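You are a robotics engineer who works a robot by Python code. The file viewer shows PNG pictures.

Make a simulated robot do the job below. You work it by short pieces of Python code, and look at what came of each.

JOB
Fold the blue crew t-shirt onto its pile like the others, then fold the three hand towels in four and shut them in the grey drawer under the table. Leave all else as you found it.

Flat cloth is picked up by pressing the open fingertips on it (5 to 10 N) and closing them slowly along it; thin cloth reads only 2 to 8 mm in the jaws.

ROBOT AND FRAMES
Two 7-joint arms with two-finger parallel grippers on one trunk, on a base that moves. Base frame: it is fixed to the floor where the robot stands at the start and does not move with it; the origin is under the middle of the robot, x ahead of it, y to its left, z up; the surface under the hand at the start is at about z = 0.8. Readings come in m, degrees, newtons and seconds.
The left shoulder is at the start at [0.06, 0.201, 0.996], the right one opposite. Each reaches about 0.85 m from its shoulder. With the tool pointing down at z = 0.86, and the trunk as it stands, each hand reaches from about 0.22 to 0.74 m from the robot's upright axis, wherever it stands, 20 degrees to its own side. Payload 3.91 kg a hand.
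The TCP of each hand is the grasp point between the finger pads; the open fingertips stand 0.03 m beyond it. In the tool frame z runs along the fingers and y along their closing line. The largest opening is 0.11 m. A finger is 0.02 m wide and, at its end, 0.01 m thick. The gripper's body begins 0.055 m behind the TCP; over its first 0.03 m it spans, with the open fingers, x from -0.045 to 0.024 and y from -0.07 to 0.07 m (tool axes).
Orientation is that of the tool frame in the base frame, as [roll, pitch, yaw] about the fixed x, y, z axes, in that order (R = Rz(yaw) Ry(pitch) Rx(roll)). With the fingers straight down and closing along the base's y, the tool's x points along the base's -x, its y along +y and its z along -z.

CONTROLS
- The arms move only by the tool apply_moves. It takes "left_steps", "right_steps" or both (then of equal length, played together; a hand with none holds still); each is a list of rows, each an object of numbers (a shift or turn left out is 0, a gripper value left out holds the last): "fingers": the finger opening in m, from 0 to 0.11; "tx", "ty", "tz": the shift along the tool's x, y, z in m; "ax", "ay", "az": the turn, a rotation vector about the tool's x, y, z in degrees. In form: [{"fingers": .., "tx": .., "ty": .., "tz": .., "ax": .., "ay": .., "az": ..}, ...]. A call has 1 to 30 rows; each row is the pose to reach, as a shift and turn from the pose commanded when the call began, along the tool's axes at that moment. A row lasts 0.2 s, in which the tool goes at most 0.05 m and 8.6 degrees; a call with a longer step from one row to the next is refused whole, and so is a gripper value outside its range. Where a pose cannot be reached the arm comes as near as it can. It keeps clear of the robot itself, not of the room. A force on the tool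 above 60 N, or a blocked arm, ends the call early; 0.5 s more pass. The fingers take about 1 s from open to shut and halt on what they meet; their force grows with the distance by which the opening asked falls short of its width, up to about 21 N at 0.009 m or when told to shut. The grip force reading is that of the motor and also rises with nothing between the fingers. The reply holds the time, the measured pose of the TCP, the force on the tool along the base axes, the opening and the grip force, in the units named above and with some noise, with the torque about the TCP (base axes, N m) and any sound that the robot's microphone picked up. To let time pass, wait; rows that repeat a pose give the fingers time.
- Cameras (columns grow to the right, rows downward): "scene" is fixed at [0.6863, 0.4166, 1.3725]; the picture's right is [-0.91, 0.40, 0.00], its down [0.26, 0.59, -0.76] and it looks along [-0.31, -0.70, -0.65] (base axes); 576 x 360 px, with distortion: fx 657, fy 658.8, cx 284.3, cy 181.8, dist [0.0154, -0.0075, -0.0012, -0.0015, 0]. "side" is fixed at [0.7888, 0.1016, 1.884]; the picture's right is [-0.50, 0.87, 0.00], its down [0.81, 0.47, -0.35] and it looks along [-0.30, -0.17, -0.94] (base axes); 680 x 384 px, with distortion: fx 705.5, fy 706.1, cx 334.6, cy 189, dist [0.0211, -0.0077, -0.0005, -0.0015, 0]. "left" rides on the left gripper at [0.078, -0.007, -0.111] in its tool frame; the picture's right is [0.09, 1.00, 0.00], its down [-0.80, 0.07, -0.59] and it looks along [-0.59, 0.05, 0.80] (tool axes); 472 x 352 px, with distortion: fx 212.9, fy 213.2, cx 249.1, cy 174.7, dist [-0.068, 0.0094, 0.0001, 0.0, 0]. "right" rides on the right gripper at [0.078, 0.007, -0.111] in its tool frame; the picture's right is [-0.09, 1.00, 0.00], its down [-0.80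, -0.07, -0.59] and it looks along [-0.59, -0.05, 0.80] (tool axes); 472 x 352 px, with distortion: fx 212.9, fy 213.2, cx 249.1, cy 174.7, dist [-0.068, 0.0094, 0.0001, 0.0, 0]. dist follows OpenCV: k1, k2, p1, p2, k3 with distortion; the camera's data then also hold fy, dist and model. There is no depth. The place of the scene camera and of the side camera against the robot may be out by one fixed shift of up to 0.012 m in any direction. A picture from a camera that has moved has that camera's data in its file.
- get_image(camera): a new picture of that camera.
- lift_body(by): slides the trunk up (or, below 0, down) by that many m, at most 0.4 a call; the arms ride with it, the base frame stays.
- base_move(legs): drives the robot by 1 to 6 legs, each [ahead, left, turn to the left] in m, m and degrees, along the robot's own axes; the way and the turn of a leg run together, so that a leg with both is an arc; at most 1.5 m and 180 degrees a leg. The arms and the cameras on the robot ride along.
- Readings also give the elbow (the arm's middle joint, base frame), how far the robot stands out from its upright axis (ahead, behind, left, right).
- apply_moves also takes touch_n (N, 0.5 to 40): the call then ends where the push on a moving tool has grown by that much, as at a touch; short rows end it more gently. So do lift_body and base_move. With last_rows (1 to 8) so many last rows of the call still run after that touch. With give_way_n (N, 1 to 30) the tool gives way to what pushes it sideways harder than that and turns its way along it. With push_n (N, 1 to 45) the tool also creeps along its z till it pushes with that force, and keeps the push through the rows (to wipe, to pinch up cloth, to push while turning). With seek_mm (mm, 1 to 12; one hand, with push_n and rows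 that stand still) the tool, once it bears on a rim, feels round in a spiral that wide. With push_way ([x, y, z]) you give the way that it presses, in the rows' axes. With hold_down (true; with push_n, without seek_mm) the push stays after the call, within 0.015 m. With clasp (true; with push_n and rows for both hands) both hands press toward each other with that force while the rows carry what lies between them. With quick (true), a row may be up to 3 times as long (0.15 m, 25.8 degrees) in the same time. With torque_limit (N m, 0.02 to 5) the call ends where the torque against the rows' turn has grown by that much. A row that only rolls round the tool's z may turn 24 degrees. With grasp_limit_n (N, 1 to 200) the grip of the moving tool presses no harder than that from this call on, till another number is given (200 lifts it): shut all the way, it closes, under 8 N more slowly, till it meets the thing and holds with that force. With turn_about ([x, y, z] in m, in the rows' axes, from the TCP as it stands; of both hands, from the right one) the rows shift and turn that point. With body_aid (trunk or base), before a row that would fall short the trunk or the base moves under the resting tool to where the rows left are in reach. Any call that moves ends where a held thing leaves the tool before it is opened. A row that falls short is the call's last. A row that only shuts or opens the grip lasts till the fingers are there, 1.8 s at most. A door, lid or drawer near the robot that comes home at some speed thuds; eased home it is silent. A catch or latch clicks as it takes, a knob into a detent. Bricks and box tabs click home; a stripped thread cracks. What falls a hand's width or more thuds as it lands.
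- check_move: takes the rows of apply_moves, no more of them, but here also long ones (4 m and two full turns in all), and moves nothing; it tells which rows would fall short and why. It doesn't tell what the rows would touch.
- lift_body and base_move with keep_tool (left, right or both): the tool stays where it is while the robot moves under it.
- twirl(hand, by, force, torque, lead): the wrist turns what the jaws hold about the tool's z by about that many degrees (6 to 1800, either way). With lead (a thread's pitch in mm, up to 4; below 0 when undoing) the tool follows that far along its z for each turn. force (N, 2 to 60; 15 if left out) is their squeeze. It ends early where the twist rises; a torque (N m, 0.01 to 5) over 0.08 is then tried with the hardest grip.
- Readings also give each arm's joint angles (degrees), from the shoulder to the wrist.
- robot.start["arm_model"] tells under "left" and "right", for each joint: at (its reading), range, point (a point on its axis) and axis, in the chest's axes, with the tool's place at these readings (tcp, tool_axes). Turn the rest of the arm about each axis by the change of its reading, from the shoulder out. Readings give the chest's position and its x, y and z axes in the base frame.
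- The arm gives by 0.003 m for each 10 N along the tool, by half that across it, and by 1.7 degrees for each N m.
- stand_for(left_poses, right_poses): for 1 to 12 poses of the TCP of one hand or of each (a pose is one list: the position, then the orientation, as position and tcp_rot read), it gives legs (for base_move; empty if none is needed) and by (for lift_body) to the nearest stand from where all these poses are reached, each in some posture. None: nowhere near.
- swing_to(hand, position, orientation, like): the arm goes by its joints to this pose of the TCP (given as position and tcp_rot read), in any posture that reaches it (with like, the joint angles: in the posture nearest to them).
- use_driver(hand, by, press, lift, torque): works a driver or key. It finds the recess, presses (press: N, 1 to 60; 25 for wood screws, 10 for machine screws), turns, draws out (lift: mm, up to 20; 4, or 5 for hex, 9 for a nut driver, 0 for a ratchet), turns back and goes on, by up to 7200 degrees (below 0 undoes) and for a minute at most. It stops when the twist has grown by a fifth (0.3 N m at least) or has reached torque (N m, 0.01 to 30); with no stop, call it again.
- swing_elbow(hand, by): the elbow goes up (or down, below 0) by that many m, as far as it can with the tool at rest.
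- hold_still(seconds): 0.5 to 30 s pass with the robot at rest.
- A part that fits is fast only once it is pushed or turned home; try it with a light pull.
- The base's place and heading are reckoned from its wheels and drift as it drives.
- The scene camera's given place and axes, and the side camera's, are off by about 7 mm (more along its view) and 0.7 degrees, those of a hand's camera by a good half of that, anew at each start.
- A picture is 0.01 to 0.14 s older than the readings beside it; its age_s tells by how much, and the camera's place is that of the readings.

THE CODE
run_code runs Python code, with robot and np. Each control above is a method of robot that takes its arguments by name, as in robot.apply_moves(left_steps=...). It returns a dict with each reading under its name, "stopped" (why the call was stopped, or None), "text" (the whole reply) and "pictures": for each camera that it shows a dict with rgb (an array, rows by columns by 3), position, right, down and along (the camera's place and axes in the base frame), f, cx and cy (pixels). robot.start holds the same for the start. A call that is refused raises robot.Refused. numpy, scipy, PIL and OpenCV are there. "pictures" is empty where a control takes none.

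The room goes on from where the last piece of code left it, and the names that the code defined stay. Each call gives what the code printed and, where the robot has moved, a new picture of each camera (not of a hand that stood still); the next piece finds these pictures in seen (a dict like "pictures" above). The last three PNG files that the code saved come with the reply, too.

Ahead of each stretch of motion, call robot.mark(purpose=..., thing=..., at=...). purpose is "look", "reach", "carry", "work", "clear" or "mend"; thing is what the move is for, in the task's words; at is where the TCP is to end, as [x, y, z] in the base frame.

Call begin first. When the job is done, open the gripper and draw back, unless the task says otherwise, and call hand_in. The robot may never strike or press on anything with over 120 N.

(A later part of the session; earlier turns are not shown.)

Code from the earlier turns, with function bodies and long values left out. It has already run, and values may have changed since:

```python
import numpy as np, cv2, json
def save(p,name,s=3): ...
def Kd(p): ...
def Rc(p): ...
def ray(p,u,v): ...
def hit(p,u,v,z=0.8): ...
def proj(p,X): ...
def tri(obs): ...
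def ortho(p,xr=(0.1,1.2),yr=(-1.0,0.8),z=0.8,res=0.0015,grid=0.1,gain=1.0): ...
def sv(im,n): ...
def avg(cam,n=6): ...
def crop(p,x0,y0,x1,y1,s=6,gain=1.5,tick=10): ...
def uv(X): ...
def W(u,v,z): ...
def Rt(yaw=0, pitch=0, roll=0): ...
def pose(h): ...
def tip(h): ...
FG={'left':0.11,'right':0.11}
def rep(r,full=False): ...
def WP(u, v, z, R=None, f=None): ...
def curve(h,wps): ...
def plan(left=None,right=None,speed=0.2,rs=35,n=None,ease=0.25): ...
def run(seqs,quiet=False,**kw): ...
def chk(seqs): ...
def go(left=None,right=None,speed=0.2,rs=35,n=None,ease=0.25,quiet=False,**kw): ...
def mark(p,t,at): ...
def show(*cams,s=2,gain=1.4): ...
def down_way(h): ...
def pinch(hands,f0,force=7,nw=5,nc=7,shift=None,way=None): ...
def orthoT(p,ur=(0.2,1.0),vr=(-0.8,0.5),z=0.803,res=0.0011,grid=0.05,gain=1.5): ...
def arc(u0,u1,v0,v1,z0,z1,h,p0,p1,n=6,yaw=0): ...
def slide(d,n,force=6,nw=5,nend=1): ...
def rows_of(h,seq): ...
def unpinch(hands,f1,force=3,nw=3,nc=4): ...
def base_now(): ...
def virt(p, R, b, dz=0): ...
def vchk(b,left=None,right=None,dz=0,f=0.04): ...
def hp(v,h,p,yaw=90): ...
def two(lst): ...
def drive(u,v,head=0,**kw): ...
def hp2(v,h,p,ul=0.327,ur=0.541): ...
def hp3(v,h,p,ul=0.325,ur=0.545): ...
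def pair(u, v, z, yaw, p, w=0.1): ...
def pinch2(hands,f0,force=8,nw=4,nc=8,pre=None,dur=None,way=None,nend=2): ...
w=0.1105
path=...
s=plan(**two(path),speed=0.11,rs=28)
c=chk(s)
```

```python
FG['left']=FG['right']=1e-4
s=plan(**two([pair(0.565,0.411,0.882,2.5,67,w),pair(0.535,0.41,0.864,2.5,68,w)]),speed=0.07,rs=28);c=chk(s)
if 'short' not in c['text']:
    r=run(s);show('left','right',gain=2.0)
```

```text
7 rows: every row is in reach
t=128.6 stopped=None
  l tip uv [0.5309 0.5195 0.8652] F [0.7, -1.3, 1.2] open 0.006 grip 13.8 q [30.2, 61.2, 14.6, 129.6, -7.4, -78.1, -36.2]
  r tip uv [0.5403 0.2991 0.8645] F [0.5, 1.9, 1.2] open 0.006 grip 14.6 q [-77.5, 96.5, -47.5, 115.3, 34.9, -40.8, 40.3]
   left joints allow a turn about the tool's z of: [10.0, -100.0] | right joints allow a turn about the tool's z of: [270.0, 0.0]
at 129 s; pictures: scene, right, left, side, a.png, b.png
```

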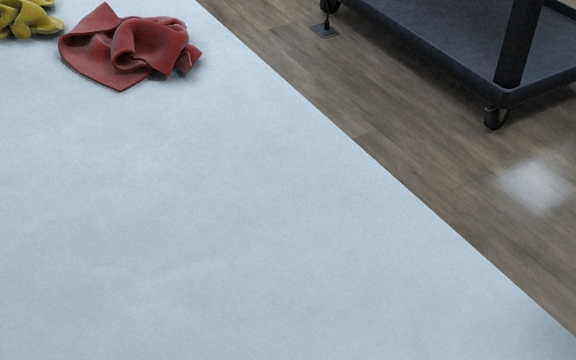

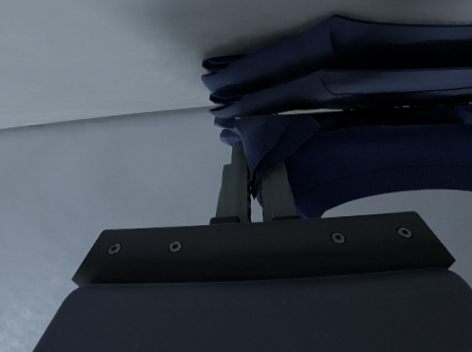

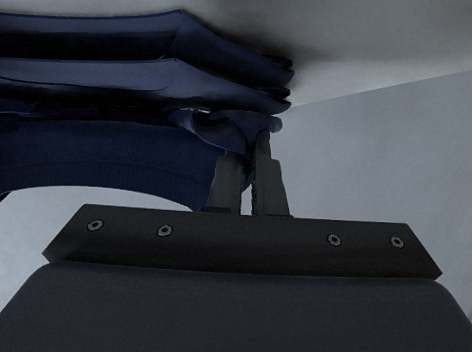

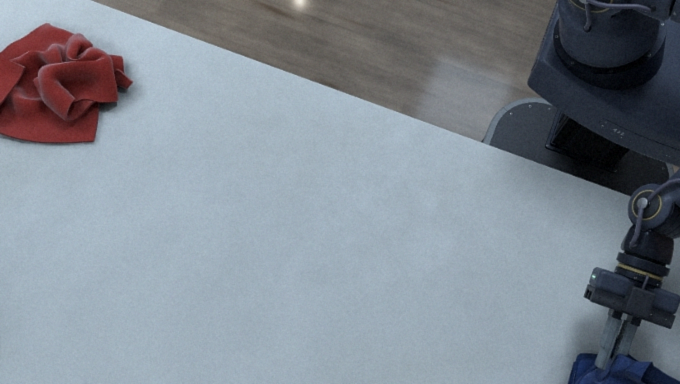

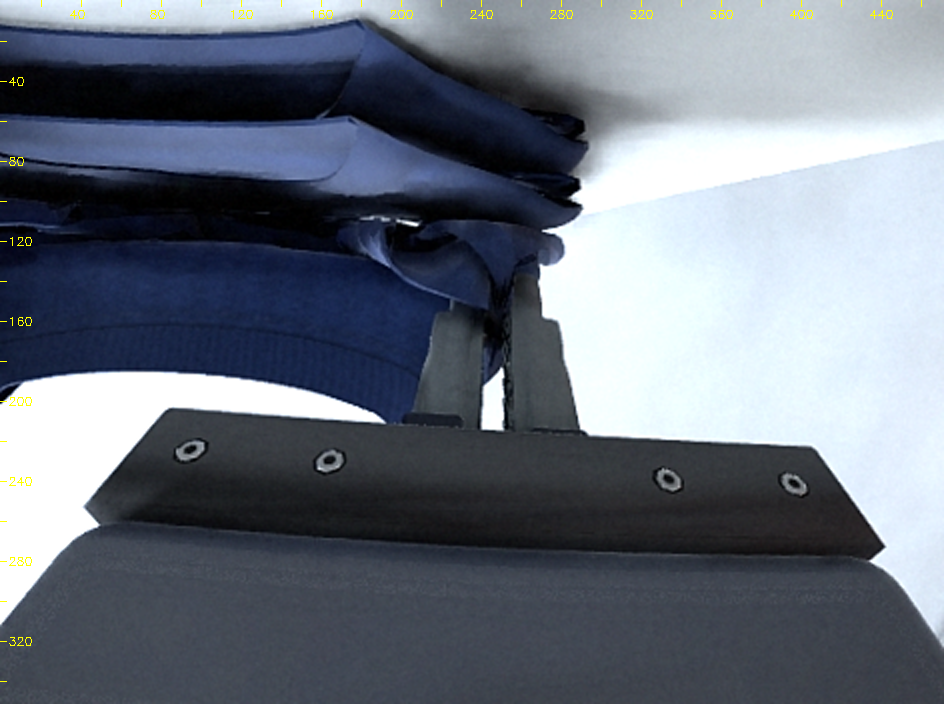

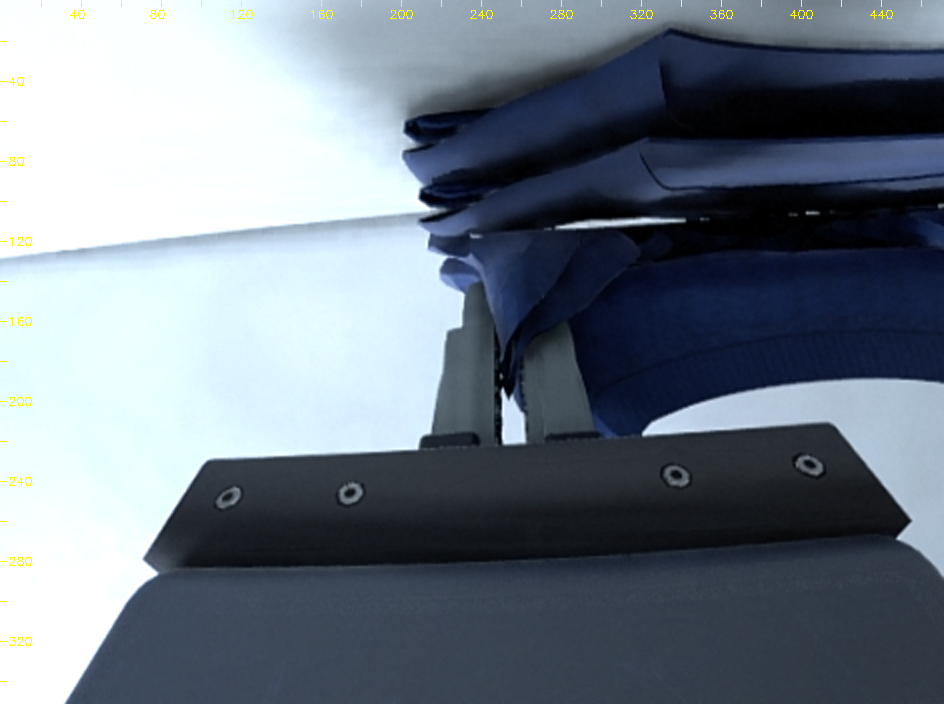

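```python
mark('clear','blue crew t-shirt',W(0.45,0.27,1.0))
def pf(u,v,z,yaw,p,w,f):
    a,b=pair(u,v,z,yaw,p,w);return (a[0],a[1],f),(b[0],b[1],f)
s=plan(**two([pf(0.533,0.41,0.865,2.5,68,0.127,0.04),pf(0.51,0.409,0.866,2.5,65,0.143,0.045),pf(0.475,0.408,0.875,2.5,57,0.15,0.045),pf(0.46,0.407,0.93,2.5,40,0.15,0.045),pf(0.50,0.407,1.03,2.5,20,0.14,0.045)]),speed=0.09,rs=28);c=chk(s)
if 'short' not in c['text']:
    r=run(s);show('left','right',gain=2.0)
```

```text
17 rows: every row is in reach
t=133.0 stopped=None
  l tip uv [0.4935 0.547  1.0296] F [-0.1, -0.2, 0.0] open 0.0445 grip 0.1 q [-1.4, 12.8, -1.0, 111.7, 147.9, -38.9, -157.6]
  r tip uv [0.5065 0.2667 1.0302] F [0.1, -0.1, -0.2] open 0.045 grip 0.0 q [-60.2, 37.5, -40.4, 101.0, -2.8, 38.9, 24.0]
   left joints allow a turn about the tool's z of: [20.0, -340.0] | right joints allow a turn about the tool's z of: [200.0, -230.0]
at 133 s; pictures: scene, right, left, side, a.png, b.png
```

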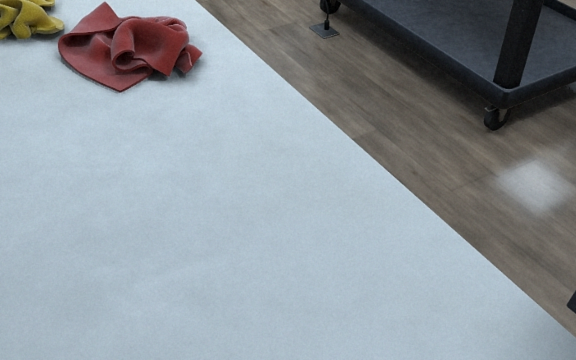

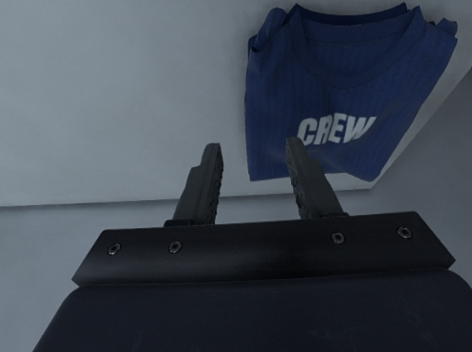

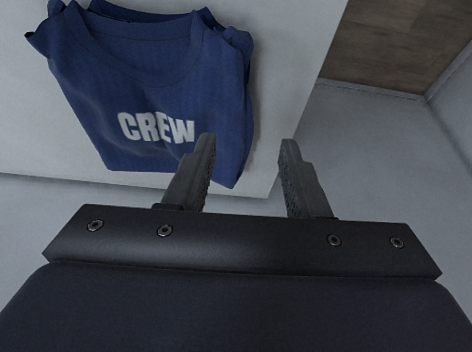

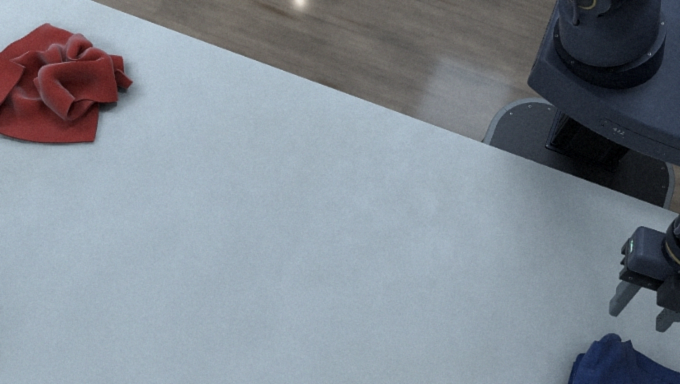

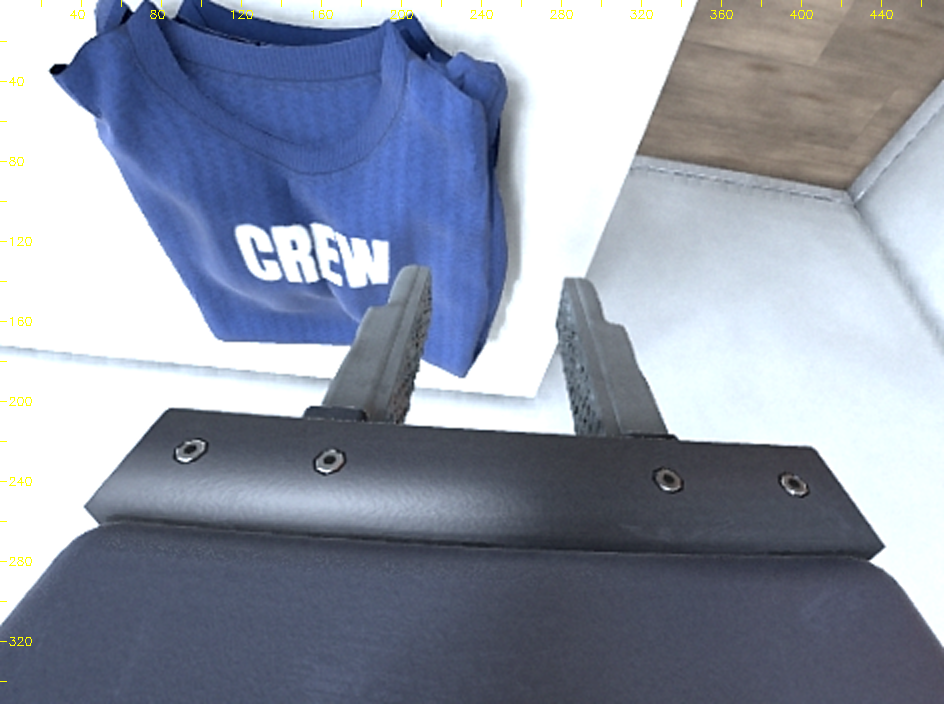

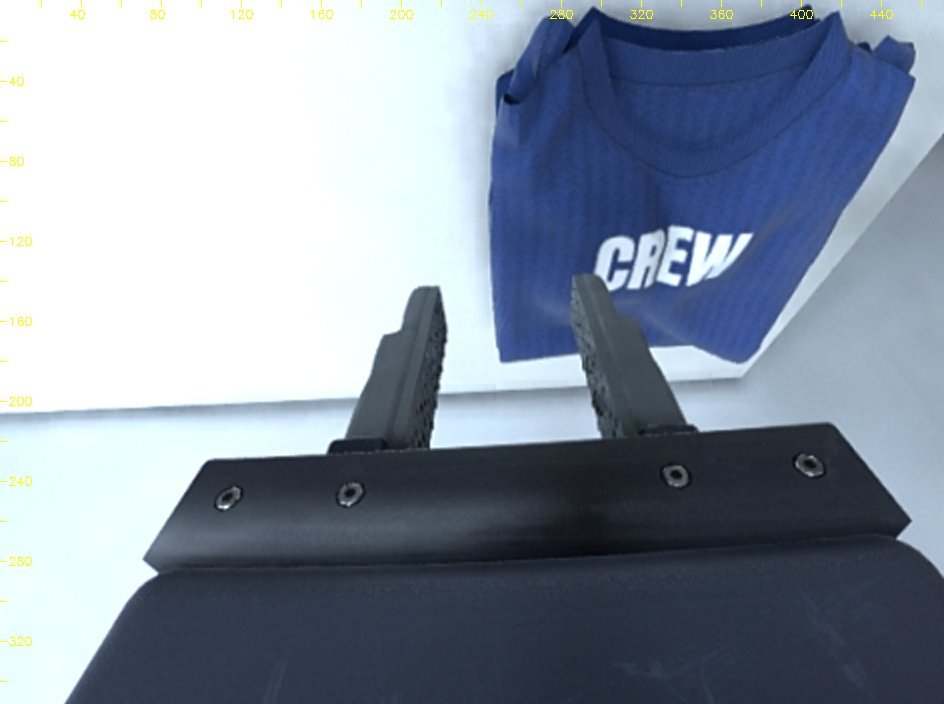

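```python
L=avg('left',8);Rr=avg('right',8);PL,PR=L,Rr
sv(crop(L,10,0,290,210,5,2.4),'a.png');sv(crop(Rr,220,0,472,210,5,2.8),'b.png')
a=orthoT(L,(0.42,0.95),(0.2,0.65),z=0.865,res=0.0007,gain=2.3);b=orthoT(Rr,(0.42,0.95),(0.2,0.65),z=0.865,res=0.0007,gain=2.8)
sv(np.hstack([a,b]),'c.png')
```

```text
at 133 s; pictures: a.png, b.png, c.png
```

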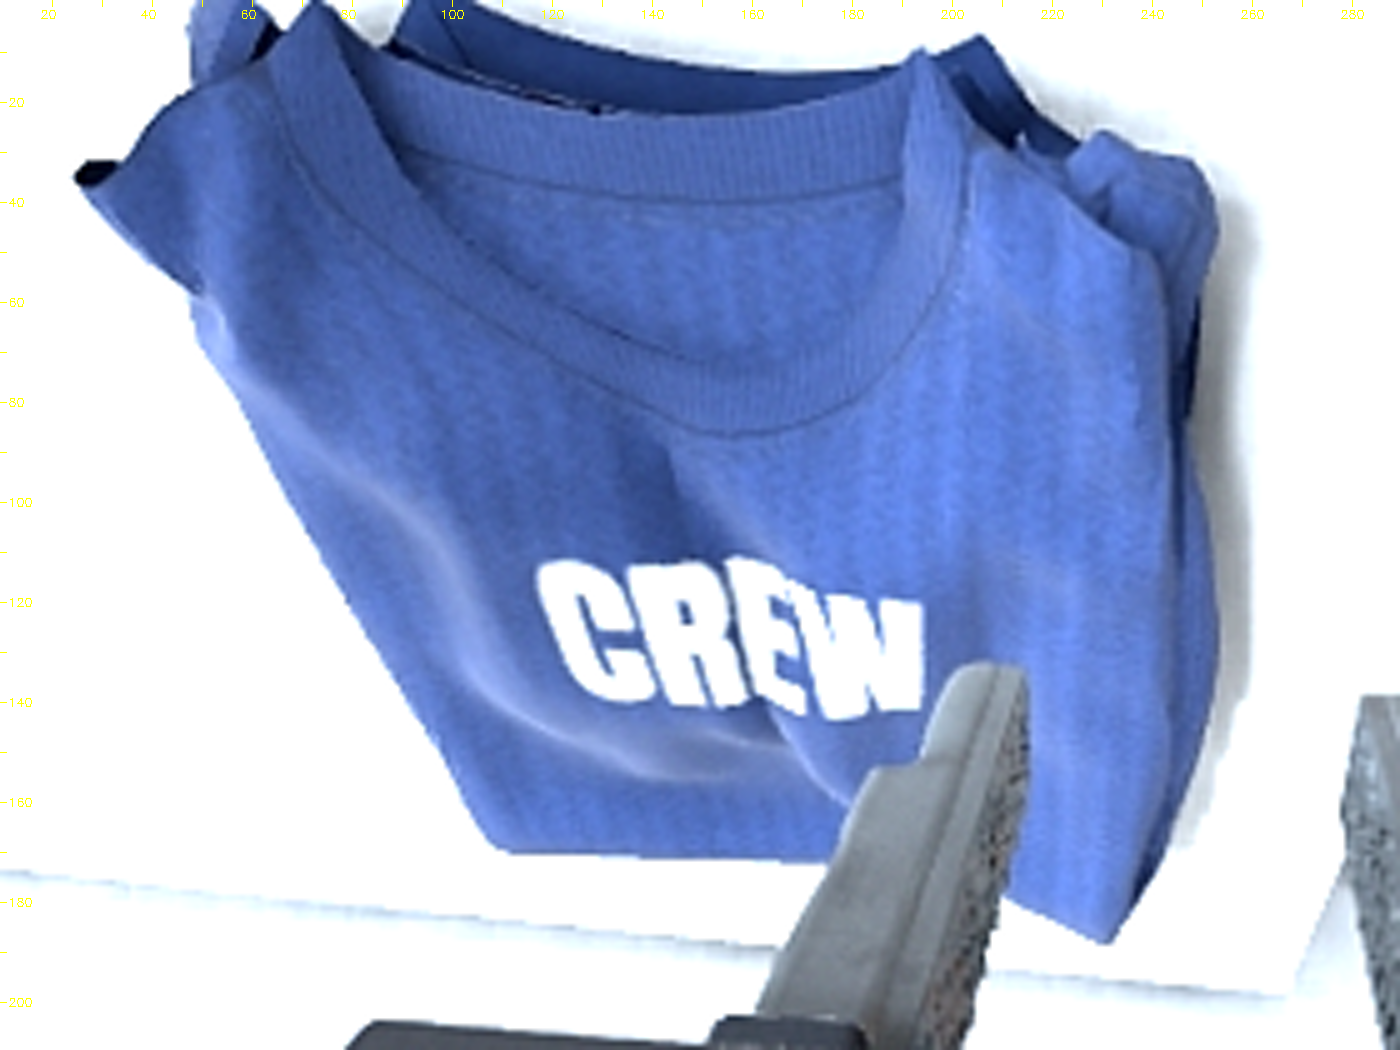

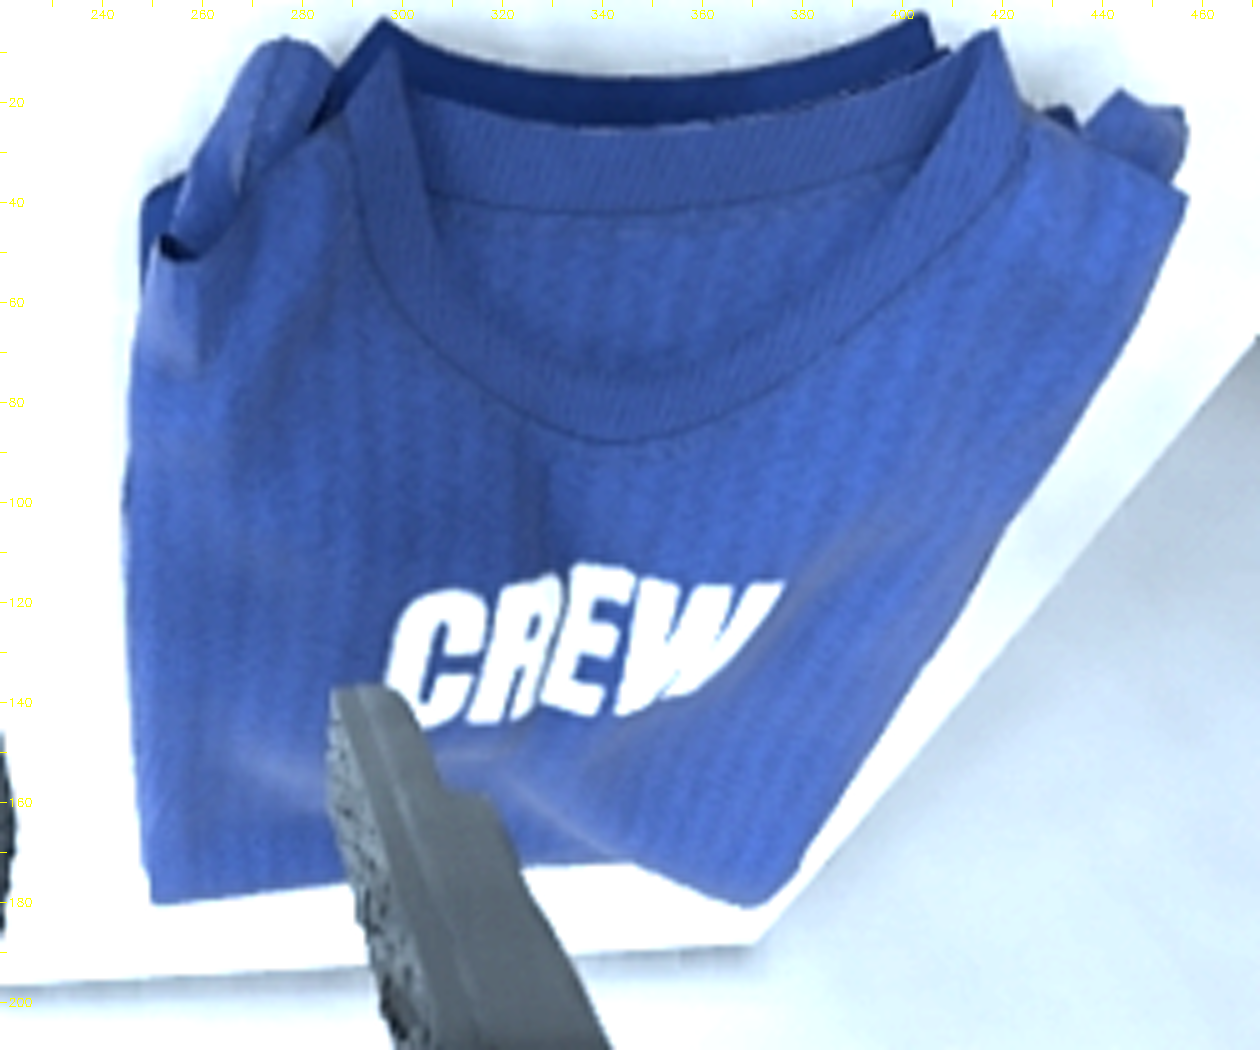

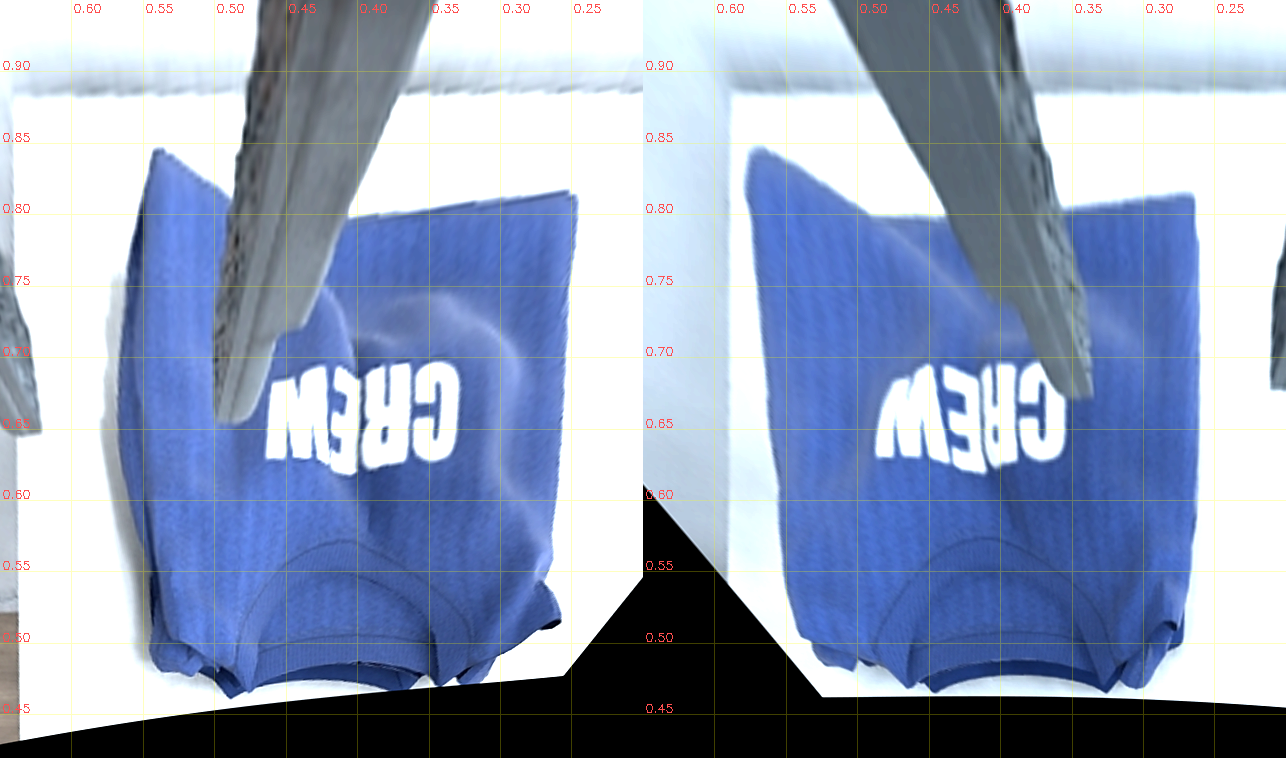

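```python
M={'neckR':((73.5,0),(297,9.5)),'neckL':((193.5,9.5),(418,6)),'lowneckL':((205,6.5),(404.5,2)),'shR':((25,35),(252,48)),'shL':((239,51),(457,39)),'farR':((108,169.5),(250,180)),'farL':((231,188),(372,180.5)),'Etop':((155.5,111),(334.5,112.5)),'Wtop':((194,120.5),(376,116)),'Rtop':((135,112.5),(319.5,118.5)),'Rbot':((143,140),(313,144)),'tablecorner':((267,198),(370,188.5))}
for k,(a,b) in M.items():
    X,e=tri([(L,*a),(Rr,*b)]);print(k,uv(X),'%.4f'%e[0])
```

```text
neckR [0.4762 0.3313 0.8483] 0.0002
neckL [0.4711 0.473  0.8534] 0.0014
lowneckL [0.4789 0.4796 0.8148] 0.0011
shR [0.504  0.2768 0.8823] 0.0012
shL [0.4997 0.5294 0.875 ] 0.0005
farR [0.7853 0.2647 0.8827] 0.0008
farL [0.7927 0.54   0.8952] 0.0004
Etop [0.612  0.4062 0.8727] 0.0005
Wtop [0.6113 0.4698 0.8852] 0.0006
Rtop [0.6101 0.3785 0.8852] 0.0019
Rbot [0.6642 0.3782 0.8912] 0.0005
tablecorner [1.0138 0.6693 0.7947] 0.0009
at 133 s; pictures: none, as the robot has not moved
```

```python
mark('look','blue crew t-shirt on its pile',W(0.66,0.11,0.92))
s=plan(right=[WP(0.58,0.18,1.0,Rt(40,35),0.09),WP(0.665,0.15,0.90,Rt(80,52),0.11)],speed=0.2,rs=38);c=chk(s)
if 'short' not in c['text']:
    r=run(s);Rr=avg('right',8)
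    q=dict(Rr);sv(crop(Rr,90,80,410,230,4,3.0)[::-1,::-1].copy(),'a.png')
```

```text
13 rows: every row is in reach
t=136.6 stopped=None
  l tip uv [0.4936 0.5461 1.0298] F [-0.2, -0.4, 0.0] open 0.0445 grip 0.1 q [-1.4, 12.7, -1.0, 111.8, 147.8, -38.9, -157.5]
  r tip uv [0.6652 0.1489 0.9003] F [0.0, 0.0, -0.4] open 0.1085 grip 0.1 q [26.8, 67.2, 29.5, 57.1, 6.1, 58.6, -99.7]
   right joints allow a turn about the tool's z of: [290.0, -90.0]
at 137 s; pictures: scene, right, side, a.png
```

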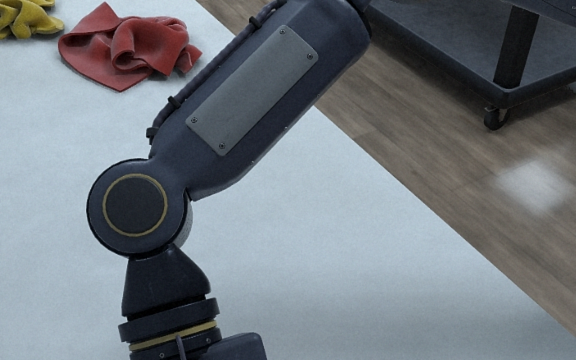

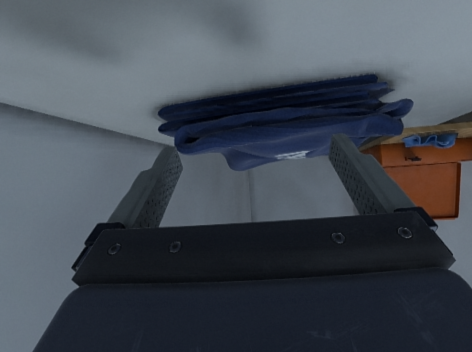

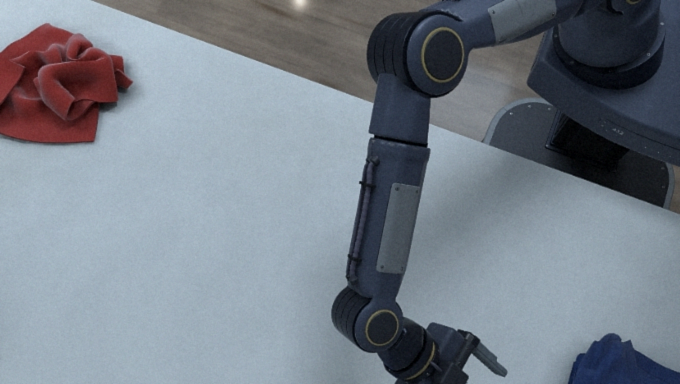

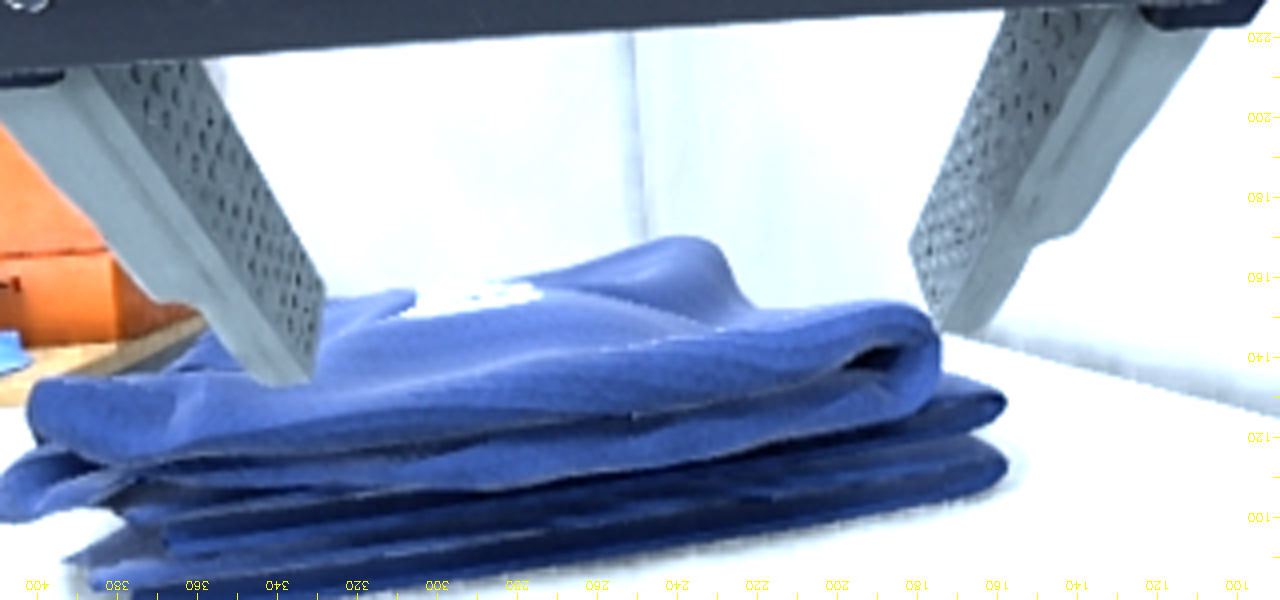

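```python
mark('work','blue crew t-shirt: pat the crease flat',W(0.77,0.32,0.875))
lw=[WP(0.66,0.50,0.99,Rt(2,35),0.08),WP(0.765,0.495,0.915,Rt(2,45),0.08),WP(0.79,0.495,0.868,Rt(2,45),0.08)]
rw=[WP(0.69,0.23,0.98,Rt(35,47),0.08),WP(0.765,0.325,0.915,Rt(2,45),0.08),WP(0.79,0.33,0.868,Rt(2,45),0.08)]
s=plan(left=lw,right=rw,speed=0.16,rs=38);c=chk(s)
if 'short' not in c['text']:
    r=run(s)
    r=rep(robot.apply_moves(left_steps=[{}]*6,right_steps=[{}]*6,push_n=5,push_way=down_way('left')))
    show('left','right',gain=2.2)
```

```text
14 rows: every row is in reach
t=140.5 stopped=None
  l tip uv [0.7895 0.4963 0.8669] F [-0.8, -0.4, 0.5] open 0.0795 grip 0.0 q [-7.1, 67.2, -18.0, 65.7, 124.6, -5.0, -126.0]
  r tip uv [0.79   0.3292 0.8669] F [-0.7, 0.0, -0.1] open 0.0795 grip 0.2 q [-38.9, 92.1, -56.3, 47.0, 37.0, 20.3, 10.0]
   left joints allow a turn about the tool's z of: [60.0, -330.0] | right joints allow a turn about the tool's z of: [170.0, -230.0]
t=142.2 stopped=None
  l tip uv [0.7896 0.4961 0.8587] F [-0.9, -0.3, 1.3] open 0.0798 grip 0.1 q [-7.4, 68.4, -19.3, 65.2, 124.6, -4.0, -124.9]
  r tip uv [0.7901 0.3293 0.8568] F [-1.0, -0.5, 2.4] open 0.0798 grip 0.1 q [-38.5, 93.3, -56.4, 46.4, 36.9, 19.7, 10.6]
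   left joints allow a turn about the tool's z of: [60.0, -330.0] | right joints allow a turn about the tool's z of: [170.0, -230.0]
at 142 s; pictures: scene, right, left, side, a.png, b.png
```

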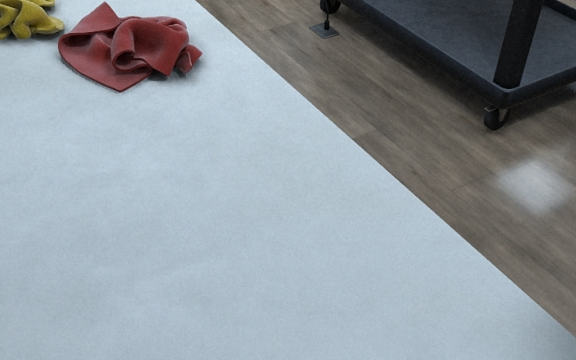

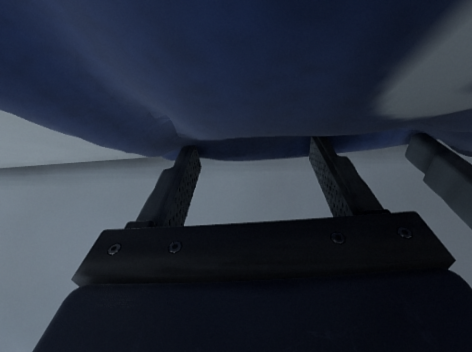

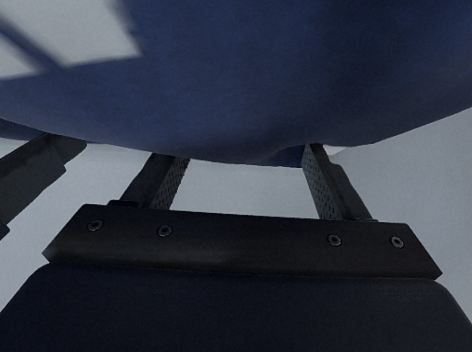

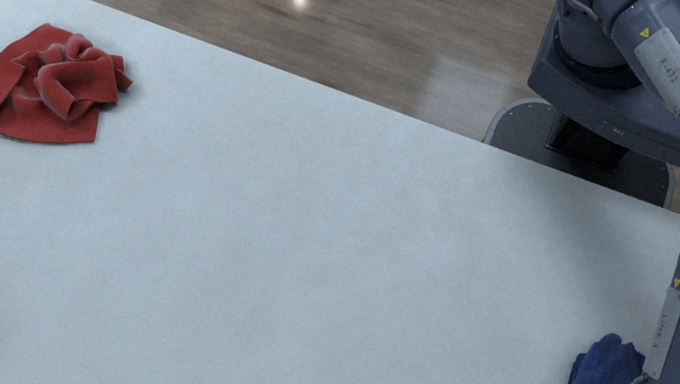

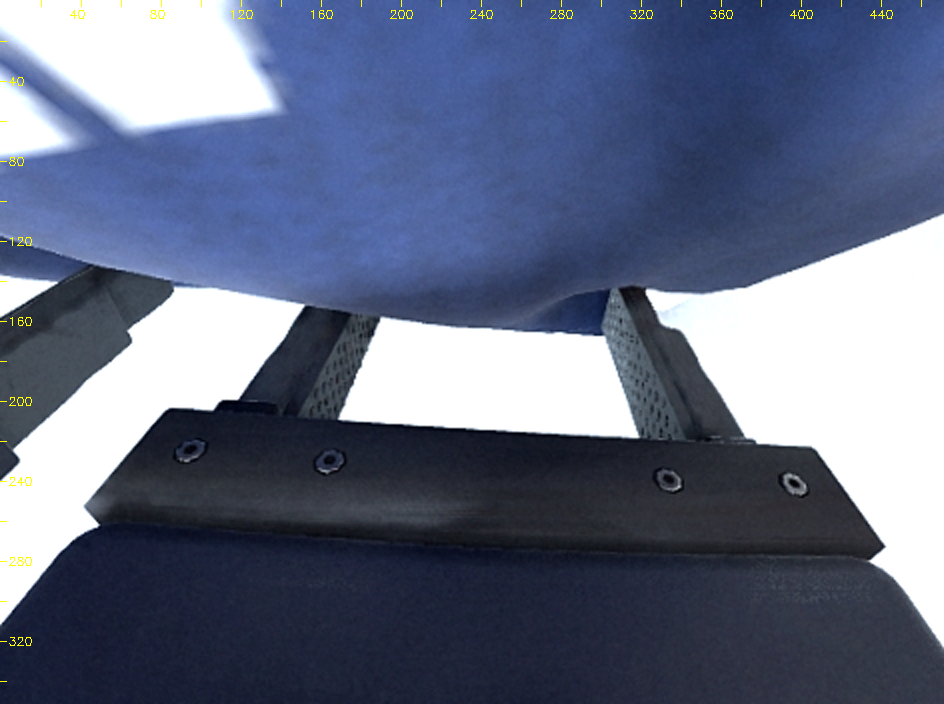

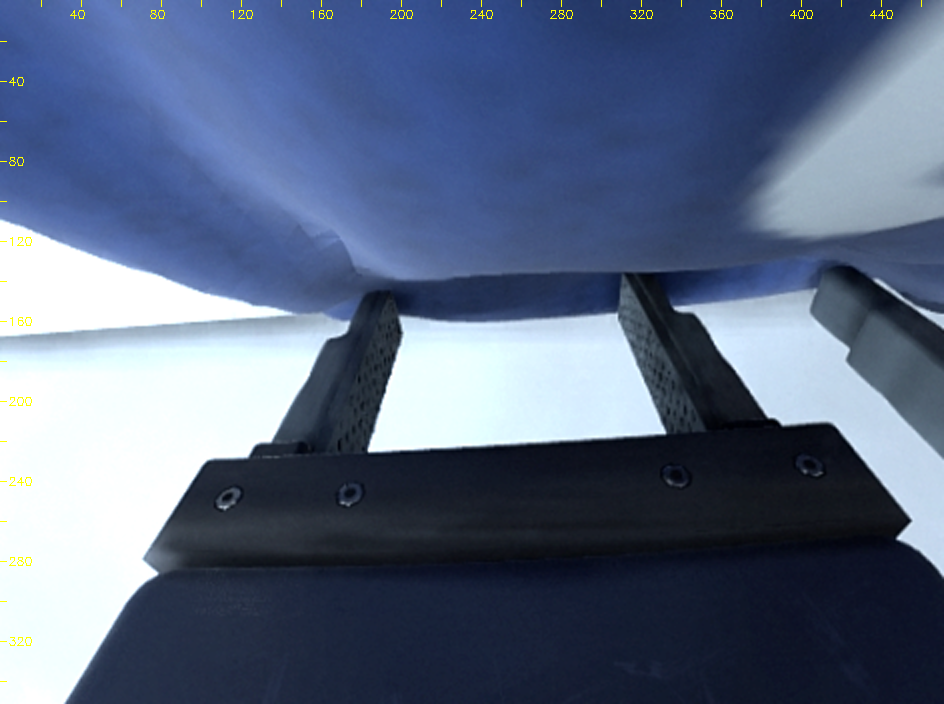

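```python
r=go(left=[WP(0.792,0.497,0.850,Rt(2,38))],right=[WP(0.792,0.329,0.850,Rt(2,38))],speed=0.03,rs=12)
r=go(left=[WP(0.775,0.495,0.90,Rt(2,34)),WP(0.70,0.49,0.91,Rt(2,24)),WP(0.67,0.488,0.858,Rt(2,20))],right=[WP(0.775,0.33,0.90,Rt(2,34)),WP(0.70,0.328,0.91,Rt(2,24)),WP(0.67,0.326,0.858,Rt(2,20))],speed=0.1)
mark('clear','blue crew t-shirt',W(0.5,0.27,1.05))
r=go(left=[WP(0.655,0.49,0.92,Rt(2,20)),WP(0.4935,0.547,1.03,Rt(2.5,20),0.09)],right=[WP(0.655,0.325,0.92,Rt(2,20)),WP(0.5065,0.267,1.03,Rt(2.5,20),0.09)],speed=0.18)
L=avg('left',8);Rr=avg('right',8)
sv(crop(L,10,0,290,210,5,2.4),'a.png');sv(crop(Rr,220,0,472,210,5,2.8),'b.png')
```

```text
t=143.6 stopped=None
  l tip uv [0.7913 0.4966 0.8532] F [-1.1, -1.4, 6.0] open 0.0795 grip 0.1 q [3.0, 68.8, 1.7, 57.7, 125.8, -20.6, -141.6]
  r tip uv [0.7918 0.3285 0.8532] F [-0.6, 0.1, 6.3] open 0.0795 grip 0.0 q [-34.5, 94.2, -57.5, 37.1, 35.4, 31.3, 12.6]
   left joints allow a turn about the tool's z of: [40.0, -330.0] | right joints allow a turn about the tool's z of: [170.0, -210.0]
t=146.2 stopped=None
  l tip uv [0.6704 0.4878 0.858 ] F [0.7, -0.2, 1.9] open 0.0795 grip 0.1 q [4.3, 56.8, 7.2, 76.7, 131.4, -34.7, -144.6]
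  r tip uv [0.67   0.3256 0.8574] F [0.1, 0.0, 0.6] open 0.0795 grip 0.1 q [-44.3, 81.9, -50.2, 60.7, 36.4, 41.4, 3.9]
   left joints allow a turn about the tool's z of: [30.0, -330.0] | right joints allow a turn about the tool's z of: [180.0, -220.0]
t=148.6 stopped=None
  l tip uv [0.4935 0.5469 1.0282] F [-0.1, -0.4, 0.6] open 0.0895 grip 0.0 q [11.2, 13.2, 13.5, 111.9, 142.4, -40.3, -153.2]
  r tip uv [0.5066 0.2672 1.0295] F [-0.2, -0.1, -0.5] open 0.0895 grip 0.0 q [-74.1, 50.0, -64.4, 101.2, 28.5, 42.3, -0.5]
   left joints allow a turn about the tool's z of: [20.0, -340.0] | right joints allow a turn about the tool's z of: [200.0, -230.0]
at 149 s; pictures: scene, right, left, side, a.png, b.png
```

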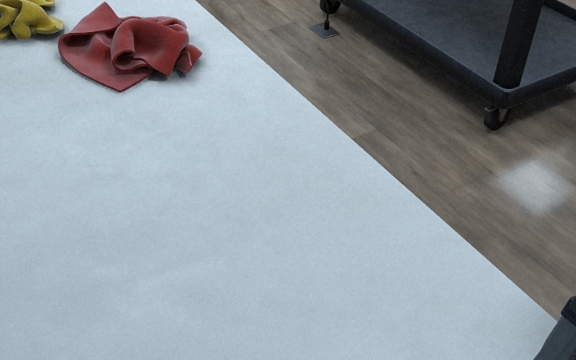

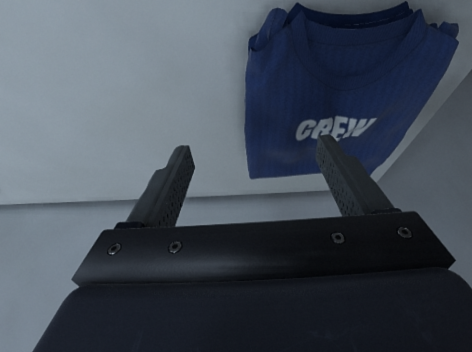

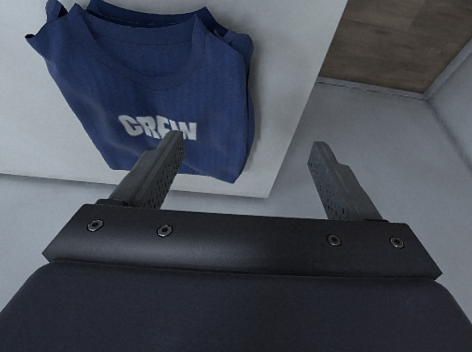

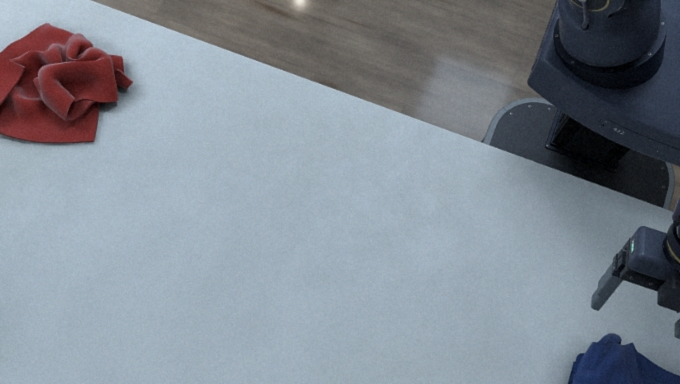

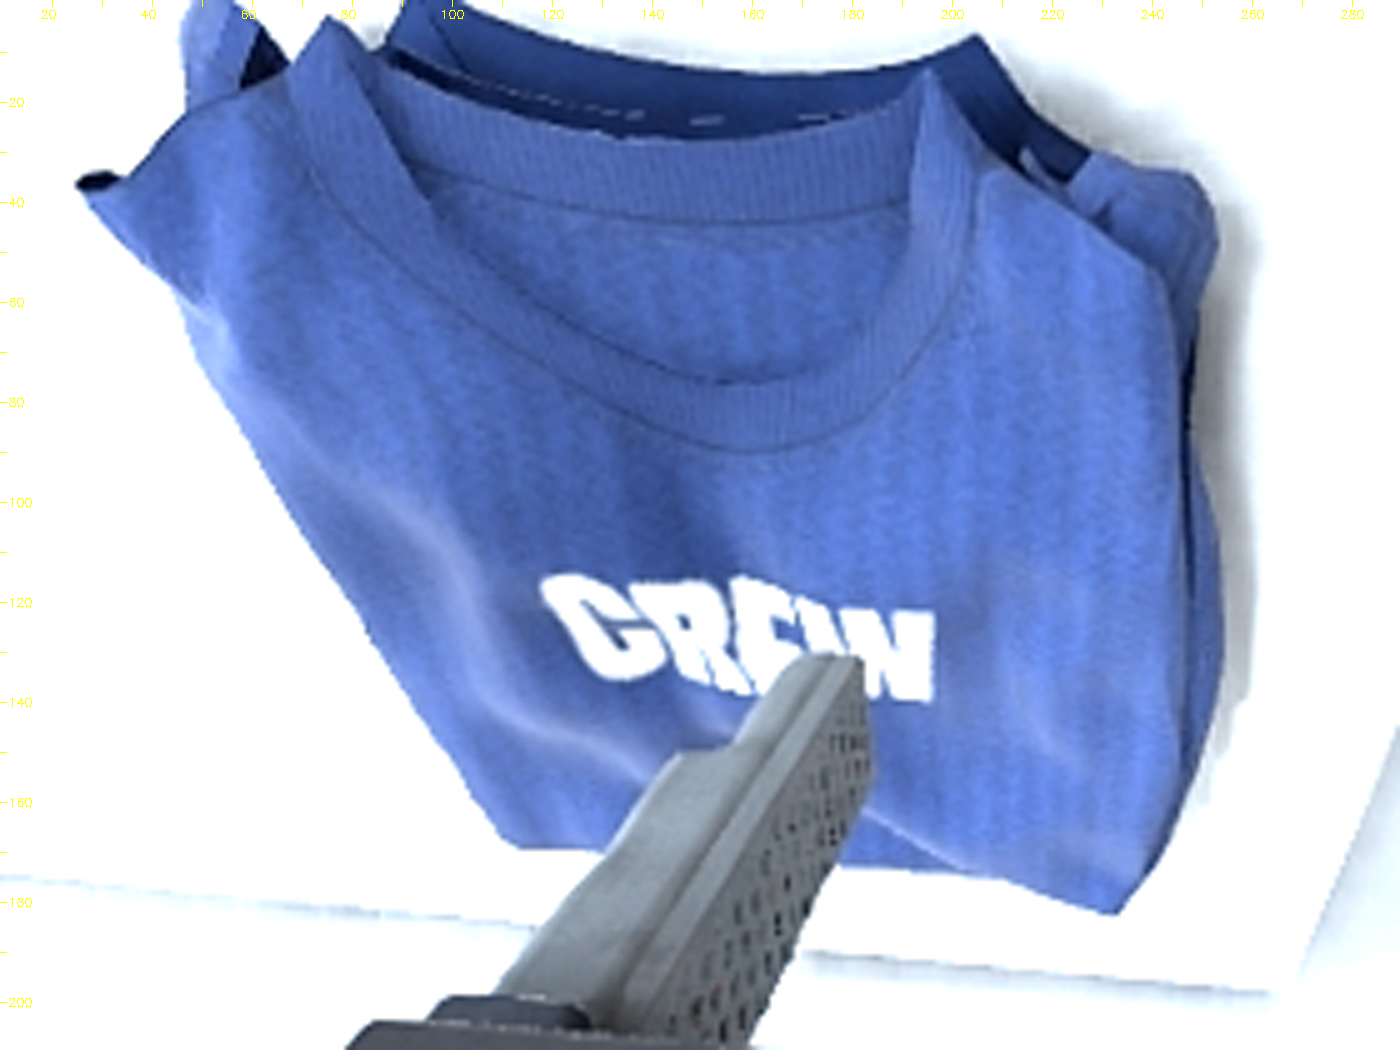

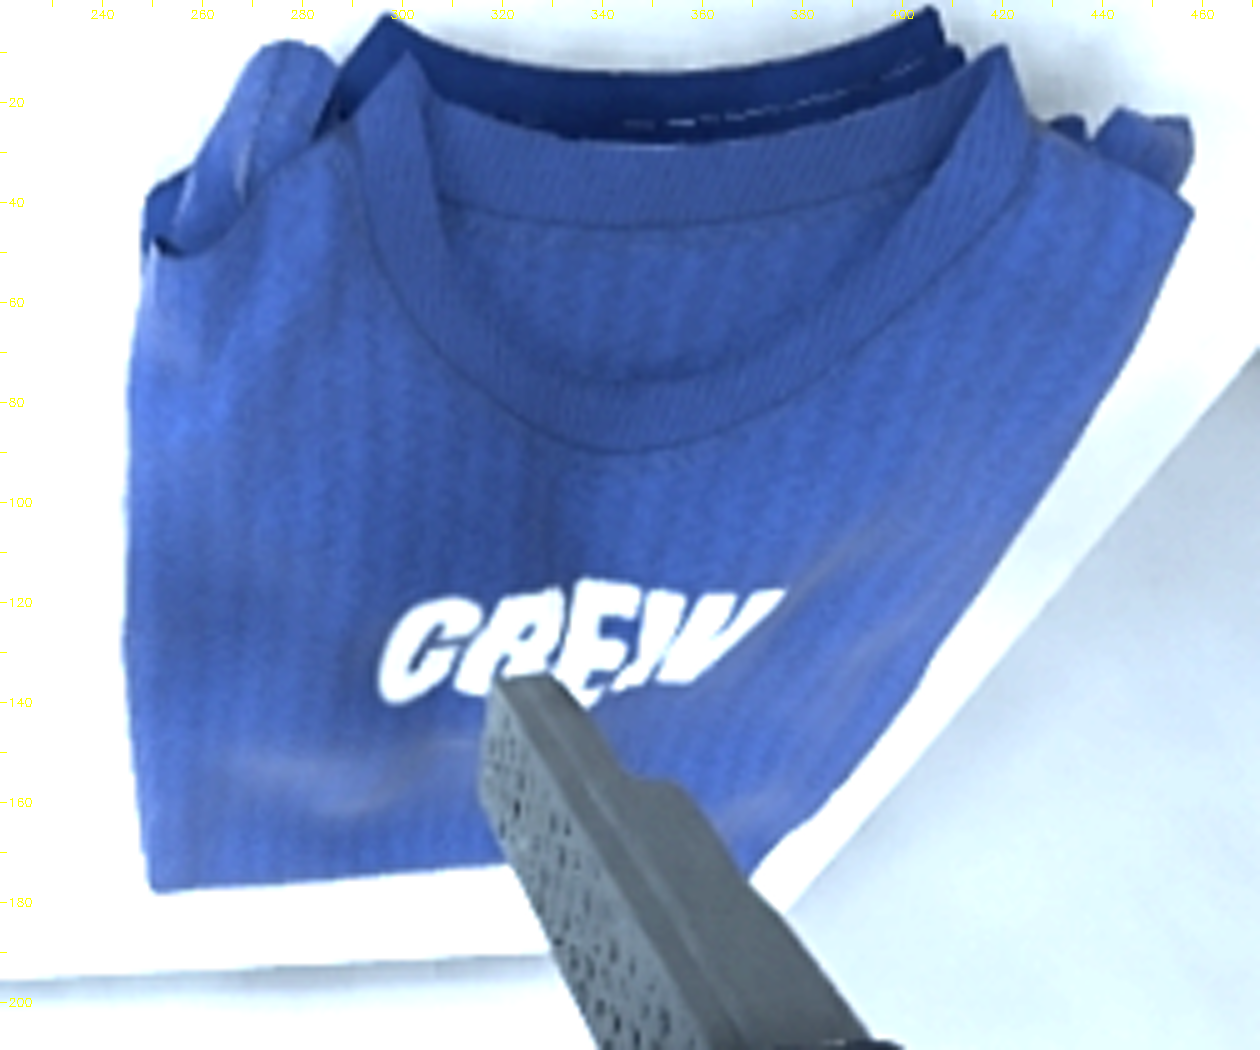

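```python
Sc=avg('scene',8);S=avg('side',8)
for n,q in dict(caster=(492,128),caster2=(330,13),plate=(323,30)).items():print(n,uv(hit(Sc,*q,0)))
sv(crop(Sc,0,0,220,110,6,1.6),'a.png');sv(crop(S,0,10,150,160,7,1.6),'b.png');sv(crop(Sc,280,0,576,160,4,2.5),'c.png')
```

```text
caster [-0.8931 -0.9184  0.    ]
caster2 [-0.913  -1.9636  0.    ]
plate [-0.7931 -1.844   0.    ]
at 149 s; pictures: a.png, b.png, c.png
```

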